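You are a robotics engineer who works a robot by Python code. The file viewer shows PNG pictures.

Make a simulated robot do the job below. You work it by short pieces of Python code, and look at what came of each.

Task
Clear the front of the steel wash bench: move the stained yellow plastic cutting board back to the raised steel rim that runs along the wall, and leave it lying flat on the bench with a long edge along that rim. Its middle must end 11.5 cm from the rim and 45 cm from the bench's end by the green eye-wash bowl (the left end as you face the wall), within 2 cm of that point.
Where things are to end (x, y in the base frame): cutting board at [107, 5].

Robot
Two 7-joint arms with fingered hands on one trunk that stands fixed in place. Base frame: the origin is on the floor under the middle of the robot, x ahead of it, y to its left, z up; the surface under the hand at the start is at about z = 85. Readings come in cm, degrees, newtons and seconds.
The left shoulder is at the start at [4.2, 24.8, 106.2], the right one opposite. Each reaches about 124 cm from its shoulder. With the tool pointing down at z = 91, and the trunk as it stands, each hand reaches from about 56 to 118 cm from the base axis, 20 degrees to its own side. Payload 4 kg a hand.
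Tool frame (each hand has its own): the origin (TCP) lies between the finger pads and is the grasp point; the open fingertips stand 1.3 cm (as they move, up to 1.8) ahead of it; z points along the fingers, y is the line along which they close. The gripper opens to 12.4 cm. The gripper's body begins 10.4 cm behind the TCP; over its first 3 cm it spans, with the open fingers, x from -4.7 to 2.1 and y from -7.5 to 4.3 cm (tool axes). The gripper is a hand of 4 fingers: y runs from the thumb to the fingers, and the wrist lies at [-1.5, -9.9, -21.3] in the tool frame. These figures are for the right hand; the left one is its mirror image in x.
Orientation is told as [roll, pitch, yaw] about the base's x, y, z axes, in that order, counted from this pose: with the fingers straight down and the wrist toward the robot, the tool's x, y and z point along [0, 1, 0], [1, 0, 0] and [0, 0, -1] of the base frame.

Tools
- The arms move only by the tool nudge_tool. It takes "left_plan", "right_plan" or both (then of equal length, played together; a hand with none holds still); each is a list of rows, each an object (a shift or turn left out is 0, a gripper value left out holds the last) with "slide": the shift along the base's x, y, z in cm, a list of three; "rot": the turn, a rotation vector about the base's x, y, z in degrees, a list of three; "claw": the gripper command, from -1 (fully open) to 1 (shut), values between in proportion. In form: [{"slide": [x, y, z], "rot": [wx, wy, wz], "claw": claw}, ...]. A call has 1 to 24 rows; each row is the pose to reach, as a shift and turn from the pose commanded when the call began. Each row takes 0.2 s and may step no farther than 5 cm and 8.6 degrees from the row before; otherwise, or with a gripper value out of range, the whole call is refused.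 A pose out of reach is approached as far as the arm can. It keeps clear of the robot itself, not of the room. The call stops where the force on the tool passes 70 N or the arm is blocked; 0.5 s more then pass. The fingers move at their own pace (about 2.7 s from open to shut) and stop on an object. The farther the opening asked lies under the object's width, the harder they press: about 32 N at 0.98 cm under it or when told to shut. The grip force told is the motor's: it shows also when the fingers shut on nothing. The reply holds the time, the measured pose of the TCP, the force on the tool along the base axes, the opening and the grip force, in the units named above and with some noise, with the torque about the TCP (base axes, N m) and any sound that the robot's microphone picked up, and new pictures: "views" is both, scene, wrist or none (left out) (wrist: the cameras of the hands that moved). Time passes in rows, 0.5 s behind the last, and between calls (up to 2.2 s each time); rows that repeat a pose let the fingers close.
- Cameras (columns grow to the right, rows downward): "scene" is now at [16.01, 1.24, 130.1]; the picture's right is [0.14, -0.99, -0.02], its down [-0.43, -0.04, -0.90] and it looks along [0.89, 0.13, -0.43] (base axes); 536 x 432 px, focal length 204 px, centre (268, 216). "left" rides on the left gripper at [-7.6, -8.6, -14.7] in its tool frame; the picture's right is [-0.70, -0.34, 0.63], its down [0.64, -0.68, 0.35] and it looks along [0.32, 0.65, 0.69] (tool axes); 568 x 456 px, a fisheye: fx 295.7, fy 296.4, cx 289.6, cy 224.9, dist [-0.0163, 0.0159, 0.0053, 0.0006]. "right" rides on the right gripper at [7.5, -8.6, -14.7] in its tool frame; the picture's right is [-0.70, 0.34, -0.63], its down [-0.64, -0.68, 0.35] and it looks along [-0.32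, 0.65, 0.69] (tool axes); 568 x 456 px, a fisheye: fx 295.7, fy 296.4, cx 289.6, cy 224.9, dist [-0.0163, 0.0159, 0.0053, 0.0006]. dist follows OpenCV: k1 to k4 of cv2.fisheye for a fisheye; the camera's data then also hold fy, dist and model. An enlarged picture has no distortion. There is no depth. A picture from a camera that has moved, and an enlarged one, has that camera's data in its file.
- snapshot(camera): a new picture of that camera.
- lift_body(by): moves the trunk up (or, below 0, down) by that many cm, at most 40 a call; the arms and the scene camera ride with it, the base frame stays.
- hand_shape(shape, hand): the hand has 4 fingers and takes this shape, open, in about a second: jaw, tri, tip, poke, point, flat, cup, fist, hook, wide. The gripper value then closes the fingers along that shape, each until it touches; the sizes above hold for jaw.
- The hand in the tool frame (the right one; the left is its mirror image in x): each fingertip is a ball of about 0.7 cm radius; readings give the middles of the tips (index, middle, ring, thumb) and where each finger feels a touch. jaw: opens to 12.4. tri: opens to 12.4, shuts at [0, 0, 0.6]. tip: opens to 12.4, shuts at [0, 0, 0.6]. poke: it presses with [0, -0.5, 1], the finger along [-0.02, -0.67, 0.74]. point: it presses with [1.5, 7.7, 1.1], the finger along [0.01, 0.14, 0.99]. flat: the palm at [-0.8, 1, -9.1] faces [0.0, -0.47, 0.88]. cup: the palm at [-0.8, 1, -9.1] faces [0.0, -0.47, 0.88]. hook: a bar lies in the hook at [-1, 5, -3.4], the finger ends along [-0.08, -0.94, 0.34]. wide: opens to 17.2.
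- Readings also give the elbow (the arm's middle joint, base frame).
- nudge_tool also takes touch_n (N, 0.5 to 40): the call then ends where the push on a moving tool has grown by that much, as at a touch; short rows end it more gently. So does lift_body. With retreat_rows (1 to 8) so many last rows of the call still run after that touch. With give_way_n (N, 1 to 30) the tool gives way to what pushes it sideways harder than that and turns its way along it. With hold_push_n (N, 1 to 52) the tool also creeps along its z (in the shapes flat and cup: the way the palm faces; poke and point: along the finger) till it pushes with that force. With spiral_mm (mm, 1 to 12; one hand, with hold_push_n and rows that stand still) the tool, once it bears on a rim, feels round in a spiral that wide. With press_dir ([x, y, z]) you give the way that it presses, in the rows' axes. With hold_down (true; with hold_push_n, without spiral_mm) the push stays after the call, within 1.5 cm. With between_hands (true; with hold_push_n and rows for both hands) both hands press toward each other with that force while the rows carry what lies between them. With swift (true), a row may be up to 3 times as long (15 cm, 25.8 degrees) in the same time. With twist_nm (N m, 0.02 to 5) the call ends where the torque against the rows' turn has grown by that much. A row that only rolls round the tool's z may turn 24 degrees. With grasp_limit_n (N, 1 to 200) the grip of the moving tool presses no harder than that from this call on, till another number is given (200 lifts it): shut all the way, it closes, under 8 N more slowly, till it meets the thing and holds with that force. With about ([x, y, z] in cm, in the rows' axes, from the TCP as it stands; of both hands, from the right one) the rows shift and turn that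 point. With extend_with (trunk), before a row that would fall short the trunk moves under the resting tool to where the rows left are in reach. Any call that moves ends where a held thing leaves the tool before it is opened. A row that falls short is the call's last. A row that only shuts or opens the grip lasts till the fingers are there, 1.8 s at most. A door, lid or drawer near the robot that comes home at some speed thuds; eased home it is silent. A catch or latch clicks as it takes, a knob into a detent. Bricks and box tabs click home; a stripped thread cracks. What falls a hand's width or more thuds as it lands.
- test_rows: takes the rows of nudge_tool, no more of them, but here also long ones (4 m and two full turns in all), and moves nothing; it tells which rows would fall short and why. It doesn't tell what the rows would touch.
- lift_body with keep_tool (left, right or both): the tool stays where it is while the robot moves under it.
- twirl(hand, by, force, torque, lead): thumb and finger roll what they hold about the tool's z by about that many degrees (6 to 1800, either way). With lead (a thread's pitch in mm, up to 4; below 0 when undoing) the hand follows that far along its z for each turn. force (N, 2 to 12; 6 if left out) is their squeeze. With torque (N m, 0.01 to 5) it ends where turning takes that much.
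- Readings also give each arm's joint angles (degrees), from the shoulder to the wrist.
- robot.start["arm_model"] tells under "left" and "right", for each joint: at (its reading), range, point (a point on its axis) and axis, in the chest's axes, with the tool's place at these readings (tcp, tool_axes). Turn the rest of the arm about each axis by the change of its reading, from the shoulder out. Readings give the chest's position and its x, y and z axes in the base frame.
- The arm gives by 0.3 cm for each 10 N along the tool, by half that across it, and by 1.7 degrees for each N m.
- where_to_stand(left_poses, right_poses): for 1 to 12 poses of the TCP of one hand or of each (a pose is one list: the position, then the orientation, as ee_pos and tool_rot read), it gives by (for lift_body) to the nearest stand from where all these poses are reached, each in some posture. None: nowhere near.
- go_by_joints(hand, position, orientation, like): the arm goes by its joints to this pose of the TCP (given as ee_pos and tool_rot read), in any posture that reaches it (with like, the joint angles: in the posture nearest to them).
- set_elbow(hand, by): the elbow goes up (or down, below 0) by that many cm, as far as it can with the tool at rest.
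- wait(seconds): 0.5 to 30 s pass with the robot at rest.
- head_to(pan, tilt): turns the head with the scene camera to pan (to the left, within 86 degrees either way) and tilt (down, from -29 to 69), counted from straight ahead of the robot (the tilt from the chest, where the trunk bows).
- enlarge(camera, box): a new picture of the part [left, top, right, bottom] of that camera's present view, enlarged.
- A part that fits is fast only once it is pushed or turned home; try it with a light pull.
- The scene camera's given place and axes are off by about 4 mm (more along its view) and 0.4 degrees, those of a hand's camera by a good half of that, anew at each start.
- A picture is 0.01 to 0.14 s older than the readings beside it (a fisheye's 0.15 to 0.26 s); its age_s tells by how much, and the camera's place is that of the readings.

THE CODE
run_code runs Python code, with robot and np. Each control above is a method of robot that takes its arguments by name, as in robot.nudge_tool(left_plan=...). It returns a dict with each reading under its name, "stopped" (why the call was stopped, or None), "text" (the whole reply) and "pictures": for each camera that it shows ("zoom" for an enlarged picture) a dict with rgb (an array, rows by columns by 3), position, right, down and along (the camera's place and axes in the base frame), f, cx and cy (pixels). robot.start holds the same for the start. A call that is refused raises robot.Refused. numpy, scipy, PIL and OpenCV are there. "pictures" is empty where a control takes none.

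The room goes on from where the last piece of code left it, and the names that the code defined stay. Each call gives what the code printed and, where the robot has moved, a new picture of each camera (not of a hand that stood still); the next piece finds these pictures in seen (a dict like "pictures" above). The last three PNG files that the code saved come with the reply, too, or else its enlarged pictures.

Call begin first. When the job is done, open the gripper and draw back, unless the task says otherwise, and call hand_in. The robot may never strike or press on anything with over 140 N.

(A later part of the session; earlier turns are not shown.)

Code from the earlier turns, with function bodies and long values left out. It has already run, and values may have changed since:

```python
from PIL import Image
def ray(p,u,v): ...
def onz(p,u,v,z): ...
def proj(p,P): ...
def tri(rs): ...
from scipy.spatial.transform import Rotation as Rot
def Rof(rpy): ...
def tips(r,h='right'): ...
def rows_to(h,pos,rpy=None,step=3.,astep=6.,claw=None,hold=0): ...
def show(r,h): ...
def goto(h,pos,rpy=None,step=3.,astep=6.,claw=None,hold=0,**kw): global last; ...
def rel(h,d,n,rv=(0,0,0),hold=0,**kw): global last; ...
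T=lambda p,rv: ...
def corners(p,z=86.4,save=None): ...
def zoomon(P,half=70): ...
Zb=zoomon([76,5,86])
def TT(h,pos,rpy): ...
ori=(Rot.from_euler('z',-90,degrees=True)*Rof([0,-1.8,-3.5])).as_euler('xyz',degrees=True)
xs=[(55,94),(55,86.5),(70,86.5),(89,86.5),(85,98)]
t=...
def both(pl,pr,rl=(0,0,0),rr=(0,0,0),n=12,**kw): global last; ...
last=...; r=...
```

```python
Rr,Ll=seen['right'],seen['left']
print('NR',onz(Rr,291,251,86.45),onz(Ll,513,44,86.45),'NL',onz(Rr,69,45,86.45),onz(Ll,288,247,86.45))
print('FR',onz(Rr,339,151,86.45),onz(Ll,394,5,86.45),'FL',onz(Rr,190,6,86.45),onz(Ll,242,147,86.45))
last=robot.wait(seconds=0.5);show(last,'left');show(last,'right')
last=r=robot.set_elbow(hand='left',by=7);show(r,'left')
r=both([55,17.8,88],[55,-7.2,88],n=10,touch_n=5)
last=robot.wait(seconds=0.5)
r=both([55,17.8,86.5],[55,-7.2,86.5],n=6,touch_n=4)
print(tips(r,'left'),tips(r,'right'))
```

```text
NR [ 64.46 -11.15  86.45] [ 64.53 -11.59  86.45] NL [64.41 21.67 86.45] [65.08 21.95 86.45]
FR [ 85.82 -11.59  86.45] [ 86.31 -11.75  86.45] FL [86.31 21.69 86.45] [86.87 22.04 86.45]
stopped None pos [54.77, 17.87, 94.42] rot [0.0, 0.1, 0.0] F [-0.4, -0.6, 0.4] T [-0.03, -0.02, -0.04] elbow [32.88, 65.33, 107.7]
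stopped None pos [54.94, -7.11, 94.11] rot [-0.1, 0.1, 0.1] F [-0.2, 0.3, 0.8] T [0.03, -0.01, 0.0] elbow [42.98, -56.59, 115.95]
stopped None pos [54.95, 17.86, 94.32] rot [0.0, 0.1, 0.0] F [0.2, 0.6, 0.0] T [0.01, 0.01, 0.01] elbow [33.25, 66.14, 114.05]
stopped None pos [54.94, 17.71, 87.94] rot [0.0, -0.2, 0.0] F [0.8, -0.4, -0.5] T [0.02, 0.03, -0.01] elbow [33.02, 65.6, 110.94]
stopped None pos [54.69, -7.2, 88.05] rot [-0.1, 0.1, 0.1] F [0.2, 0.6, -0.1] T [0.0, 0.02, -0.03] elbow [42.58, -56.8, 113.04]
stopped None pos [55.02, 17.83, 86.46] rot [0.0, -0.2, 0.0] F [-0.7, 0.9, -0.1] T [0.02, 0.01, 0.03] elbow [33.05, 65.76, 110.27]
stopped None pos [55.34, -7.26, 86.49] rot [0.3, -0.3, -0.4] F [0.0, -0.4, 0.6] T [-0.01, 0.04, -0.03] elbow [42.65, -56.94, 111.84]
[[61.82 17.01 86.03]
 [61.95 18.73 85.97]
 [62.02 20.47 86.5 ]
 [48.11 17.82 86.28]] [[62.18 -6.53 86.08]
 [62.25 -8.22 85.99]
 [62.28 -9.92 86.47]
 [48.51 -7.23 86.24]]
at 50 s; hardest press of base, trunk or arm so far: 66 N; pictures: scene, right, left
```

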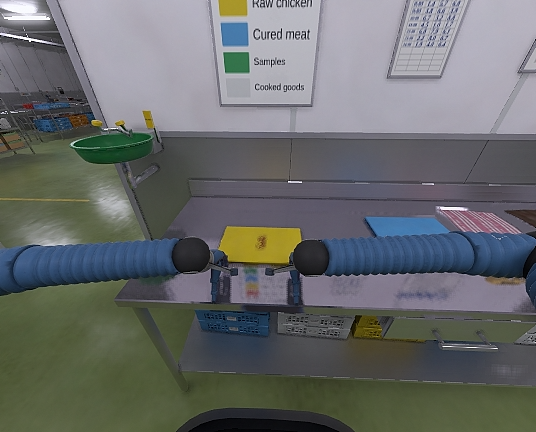

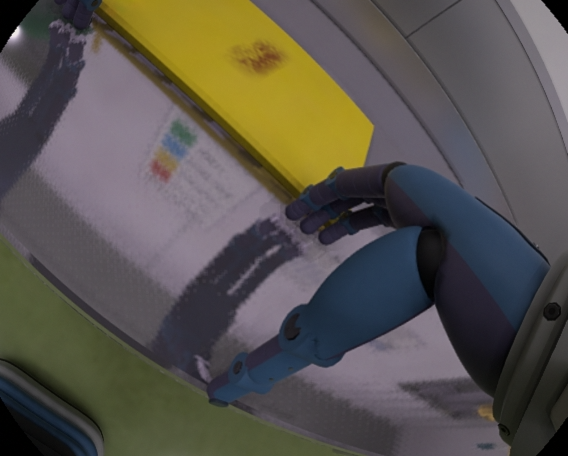

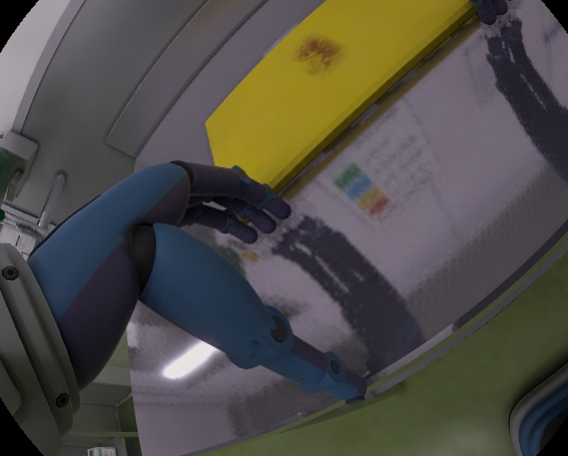

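```python
r=both([66,17.8,86.5],[66,-7.2,86.5],n=20,touch_n=12)
print(r.get('left_touch'),r.get('right_touch'));print(tips(r,'left'),tips(r,'right'))
```

```text
stopped None pos [66.04, 17.56, 86.53] rot [-0.1, 0.1, -0.1] F [-3.2, 0.1, 2.5] T [-0.02, -0.09, 0.03] elbow [36.51, 63.06, 110.65]
stopped None pos [65.84, -7.1, 86.54] rot [-0.2, -0.1, 0.2] F [-1.0, 0.4, 0.3] T [-0.02, -0.1, 0.03] elbow [43.97, -55.14, 112.9]
[None, [0.9, 7.93, -0.09], None, None] [None, [-0.96, 8.11, -0.09], None, None]
[[72.84 16.73 86.07]
 [72.97 18.45 86.01]
 [73.04 20.19 86.53]
 [59.13 17.56 86.38]] [[72.67 -6.3  86.1 ]
 [72.85 -8.   86.06]
 [72.81 -9.69 86.52]
 [59.01 -7.14 86.32]]
at 55 s; hardest press of base, trunk or arm so far: 66 N; pictures: scene, right, left
```

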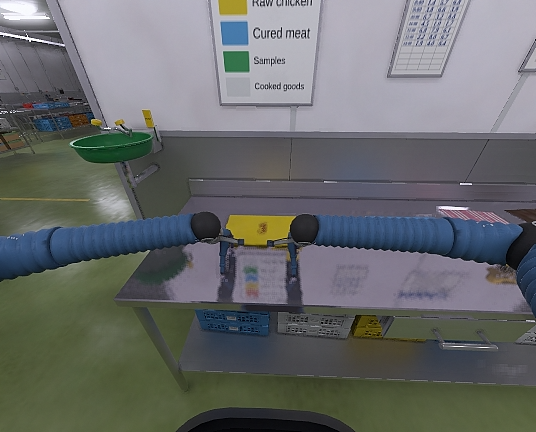

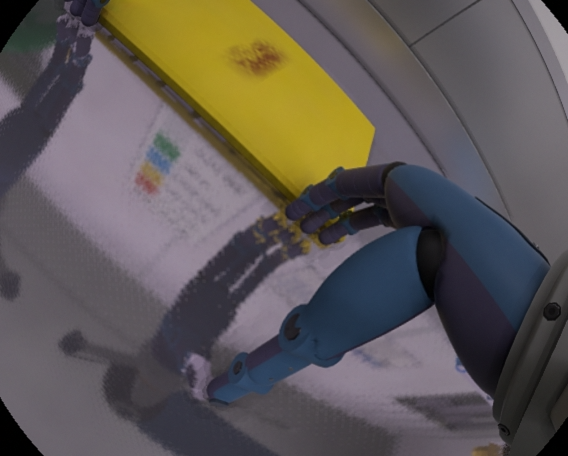

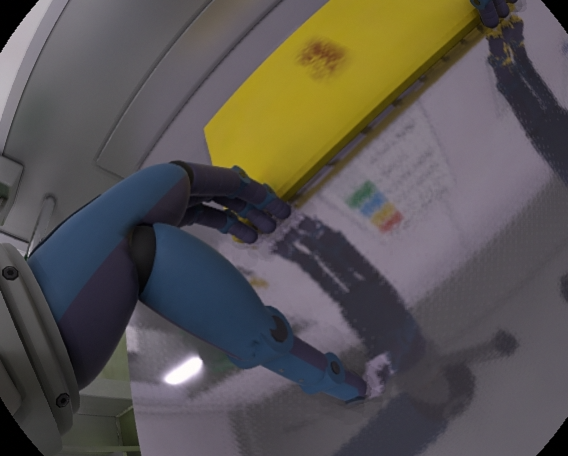

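```python
for x in (76,85):
    r=both([x,17.8,86.5],[x,-7.2,86.5],n=18,touch_n=12)
    print(r.get('left_touch'),r.get('right_touch'))
    if r['stopped'] or min(r['left_elbow'][2],r['right_elbow'][2])<103: break
Zc=zoomon([104,5,86],60)
```

```text
stopped None pos [76.0, 17.87, 86.54] rot [-0.1, 0.1, -0.2] F [-1.5, -1.5, 0.4] T [0.03, -0.06, -0.06] elbow [39.82, 59.94, 110.91]
stopped None pos [76.07, -7.29, 86.31] rot [-0.2, -0.1, 0.2] F [-2.2, 0.9, 0.6] T [-0.04, -0.06, -0.01] elbow [45.86, -52.36, 113.2]
[None, [0.9, 7.98, 0.06], None, None] [None, [-0.93, 8.07, -0.17], None, None]
stopped None pos [85.06, 17.81, 86.62] rot [-0.1, 0.0, 0.0] F [-2.3, -0.6, 2.1] T [0.01, -0.18, 0.02] elbow [43.0, 55.56, 111.25]
stopped None pos [85.06, -7.2, 86.58] rot [0.2, 0.2, -0.2] F [-0.9, 0.0, 1.7] T [-0.06, -0.12, -0.05] elbow [47.99, -48.59, 114.14]
[None, [1.06, 8.01, 0.05], None, None] [None, [-0.92, 8.01, 0.05], None, None]
at 64 s; hardest press of base, trunk or arm so far: 66 N; pictures: scene, right, left, 049_zoom.png
```

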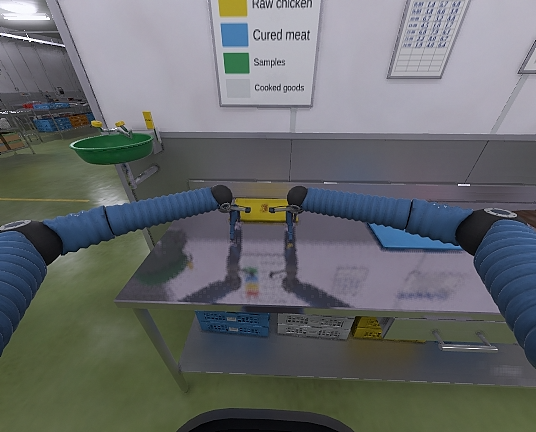

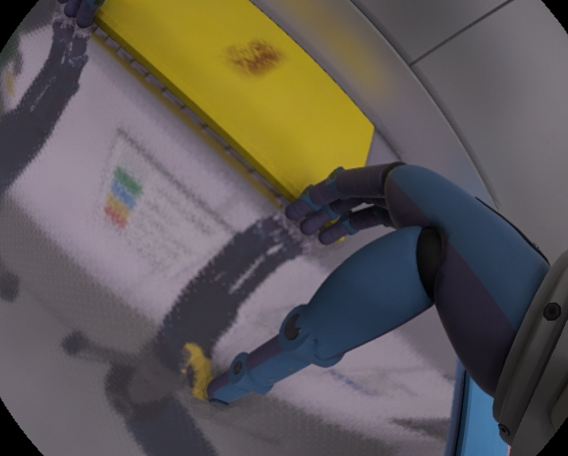

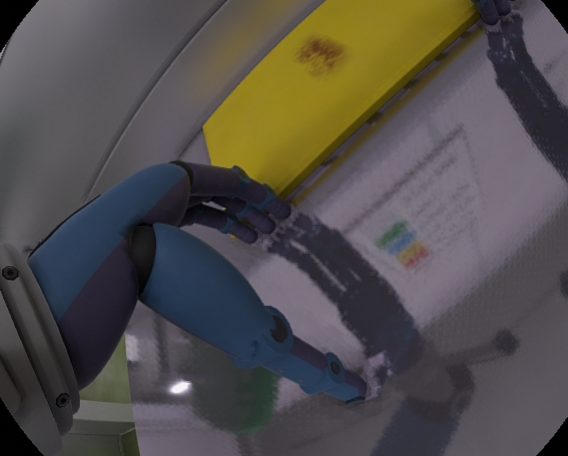

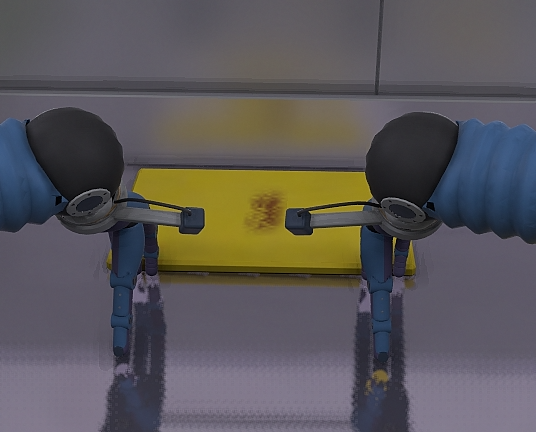

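```python
Rr,Ll=seen['right'],seen['left']
print('FR',onz(Rr,375,127,86.45),'FL',onz(Ll,203,127,86.45))
print('near edge',onz(Zc,260,265,86.45),'far edge',onz(Zc,260,171,86.45))
r=both([88.05,17.8,86.5],[88.05,-7.2,86.5],n=14,touch_n=7)
print(r.get('left_touch'),r.get('right_touch'));print(r['text'].splitlines()[-3:])
```

```text
FR [115.46 -11.6   86.45] FL [116.13  22.6   86.45]
near edge [93.04  5.65 86.45] far edge [114.75   6.84  86.45]
stopped None pos [87.91, 17.81, 86.6] rot [0.0, -0.1, 0.1] F [-2.4, -0.1, 1.2] T [-0.02, -0.11, 0.02] elbow [44.47, 54.09, 110.99]
stopped None pos [87.94, -7.28, 86.6] rot [0.2, 0.1, -0.2] F [-3.6, -0.2, 2.8] T [0.0, -0.16, -0.09] elbow [48.69, -47.48, 113.49]
[None, [0.87, 7.96, -0.07], None, None] [None, [-0.93, 7.97, -0.19], None, None]
['head pan, tilt: [2.0, 30.0]', 'hardest press of base, trunk or arm so far: 66 N', 'stops so far: 1']
at 67 s; hardest press of base, trunk or arm so far: 66 N; pictures: scene, right, left
```

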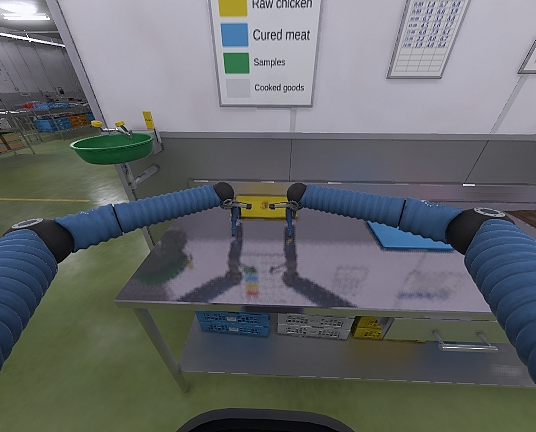

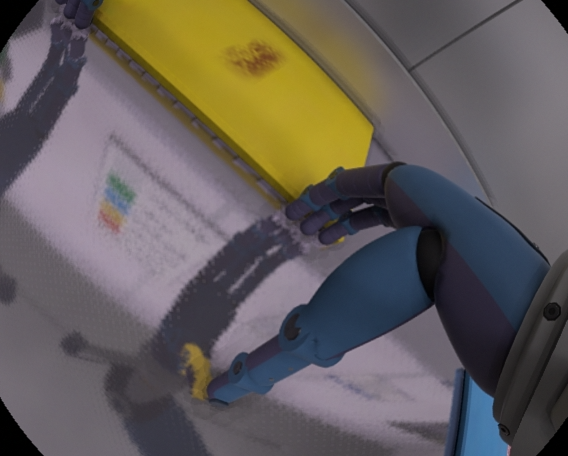

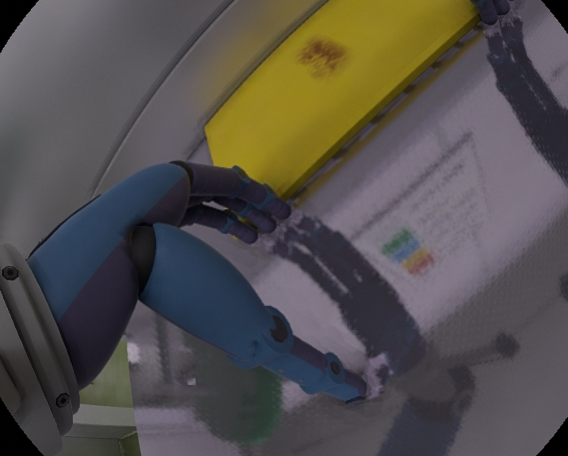

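```python
r=both([85.5,17.8,86.8],[85.5,-7.2,86.8],n=5)
r=both([85.5,19,104],[85.5,-9,104],n=10)
last=robot.wait(seconds=0.5)
Ru=robot.snapshot(camera='right')['pictures']['right'];Lu=robot.snapshot(camera='left')['pictures']['left']
print(corners(Ru,86.45,'mr.png'));print(corners(Lu,86.45,'ml.png'))
r=both([68,30,108],[68,-25,108],n=12)
Zd=zoomon([107,16,86],75);print(corners(Zd,86.45));Image.fromarray(Zd['rgb']).resize((1072,864),Image.BICUBIC).save('zd.png')
```

```text
stopped None pos [85.47, 17.86, 86.64] rot [-0.1, 0.1, 0.1] F [1.2, 0.3, 0.4] T [-0.01, -0.01, -0.01] elbow [43.46, 55.51, 111.6]
stopped None pos [85.57, -6.99, 86.79] rot [0.1, 0.0, 0.1] F [0.3, -0.3, -0.4] T [-0.01, -0.02, 0.04] elbow [48.07, -48.16, 113.91]
stopped None pos [85.37, 19.02, 103.84] rot [0.3, 0.1, 0.1] F [-0.7, -0.7, 0.2] T [0.01, 0.02, 0.0] elbow [43.43, 56.07, 118.71]
stopped None pos [85.55, -9.25, 104.01] rot [-0.3, 0.1, 0.2] F [-0.5, 0.4, 0.5] T [-0.04, 0.02, 0.01] elbow [47.16, -50.07, 121.97]
(((106.82251739501953, 5.295690536499023), (21.843955993652344, 33.471900939941406), 0.15258093178272247), array([[ 95.86,  22.  ],
       [ 95.95, -11.47],
       [117.79, -11.41],
       [117.7 ,  22.06]], dtype=float32))
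(((106.11495208740234, 14.751912117004395), (14.703461647033691, 19.7138671875), 89.5000228881836), array([[ 96.19,   7.49],
       [115.91,   7.31],
       [116.04,  22.02],
       [ 96.32,  22.19]], dtype=float32))
stopped None pos [68.15, 29.83, 108.05] rot [-0.2, -0.2, 0.1] F [0.3, -0.4, 0.0] T [-0.01, 0.06, 0.0] elbow [29.34, 69.04, 120.23]
stopped None pos [68.03, -24.94, 107.8] rot [0.3, -0.1, 0.3] F [0.8, -0.4, 0.4] T [0.01, 0.01, 0.0] elbow [32.31, -66.9, 122.43]
(((106.06171417236328, 5.665679931640625), (20.746288299560547, 33.45261764526367), 0.2758156657218933), array([[ 95.61,  22.34],
       [ 95.77, -11.11],
       [116.52, -11.01],
       [116.35,  22.44]], dtype=float32))
at 75 s; hardest press of base, trunk or arm so far: 66 N; pictures: scene, right, left, mr.png, ml.png, zd.png
```

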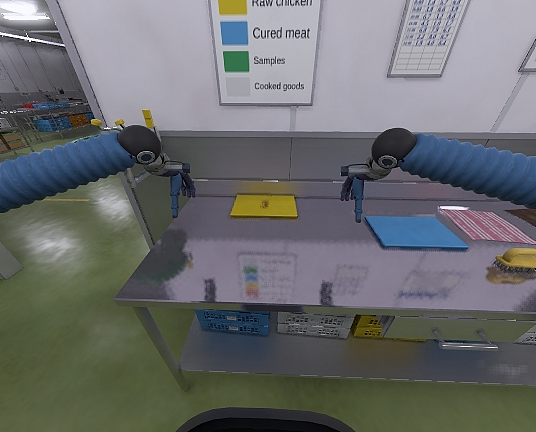

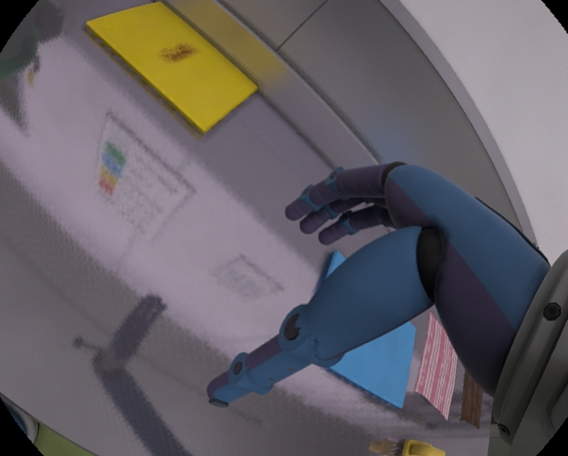

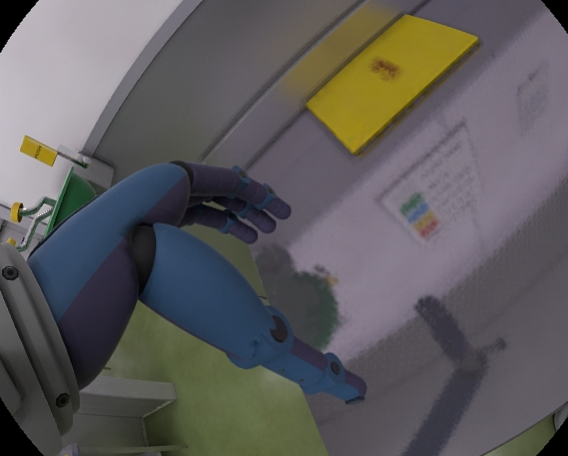

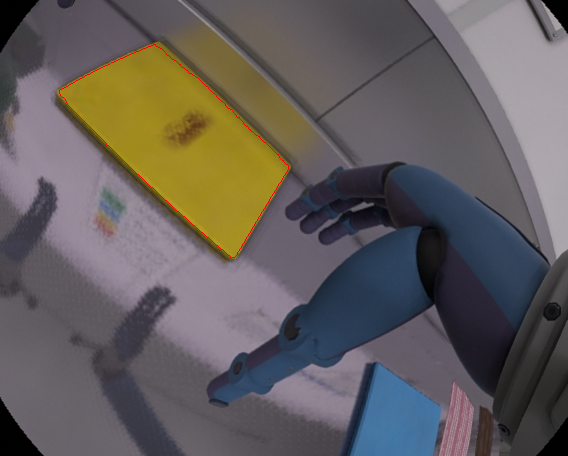

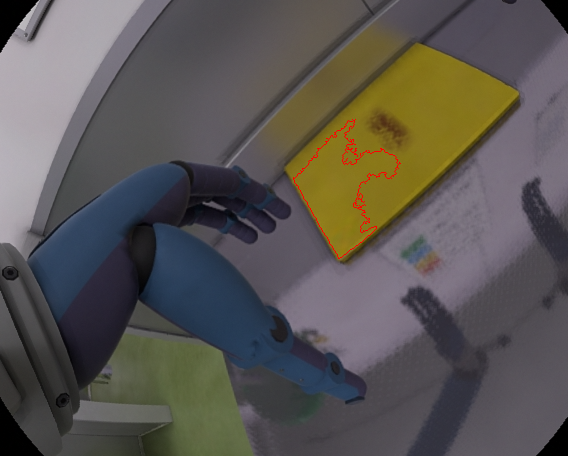

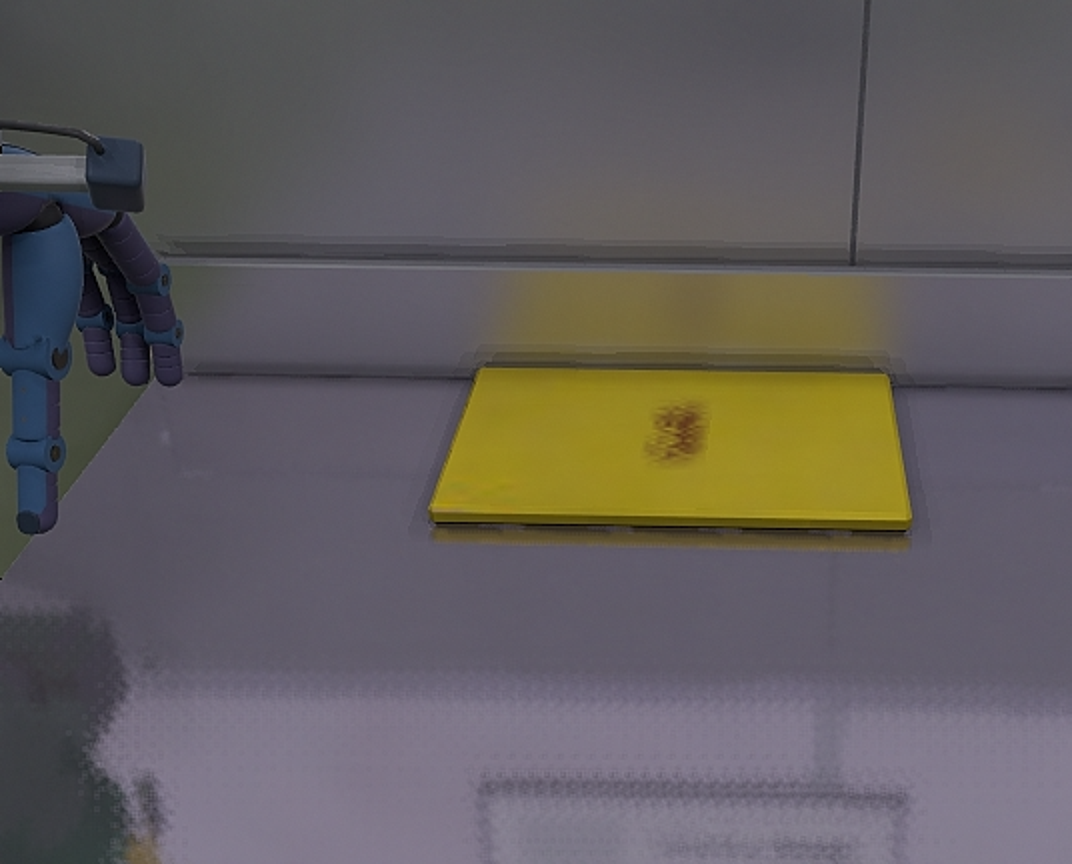

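```python
C=np.array([onz(Lu,*a,86.45) for a in [(285,168),(416,42),(519,92),(340,261)]]);print('left cam',C,C.mean(0))
C=np.array([onz(Zd,u/2,v/2,86.45) for u,v in [(480,368),(891,375),(912,519),(430,512)]]);print('scene',C,C.mean(0))
print('rim',onz(Zd,150,188,85),onz(Zd,500,193,85),'end',onz(Zd,145/2,388/2,85),onz(Zd,65/2,495/2,85))
S=seen['scene'];print('blue',onz(S,365,216,86.4),onz(S,383,246,86.4))
print(last['left_grip_width'],last['right_grip_width'])
```

```text
left cam [[118.01  22.1   86.45]
 [118.51 -11.55  86.45]
 [ 96.44 -11.56  86.45]
 [ 96.12  22.02  86.45]] [107.27   5.25  86.45]
scene [[117.68  22.35  86.45]
 [117.5  -11.46  86.45]
 [ 95.84 -11.28  86.45]
 [ 95.65  22.27  86.45]] [106.67   5.47  86.45]
rim [118.57  37.79  85.  ] [118.63 -20.63  85.  ] end [116.03  50.05  85.  ] [99.32 49.96 85.  ]
blue [ 97.15 -44.67  86.4 ] [ 74.81 -43.8   86.4 ]
12.38 11.87
at 75 s; hardest press of base, trunk or arm so far: 66 N; pictures: none, as the robot has not moved
```

Request:
hand_in()

```text
Handed in.
```

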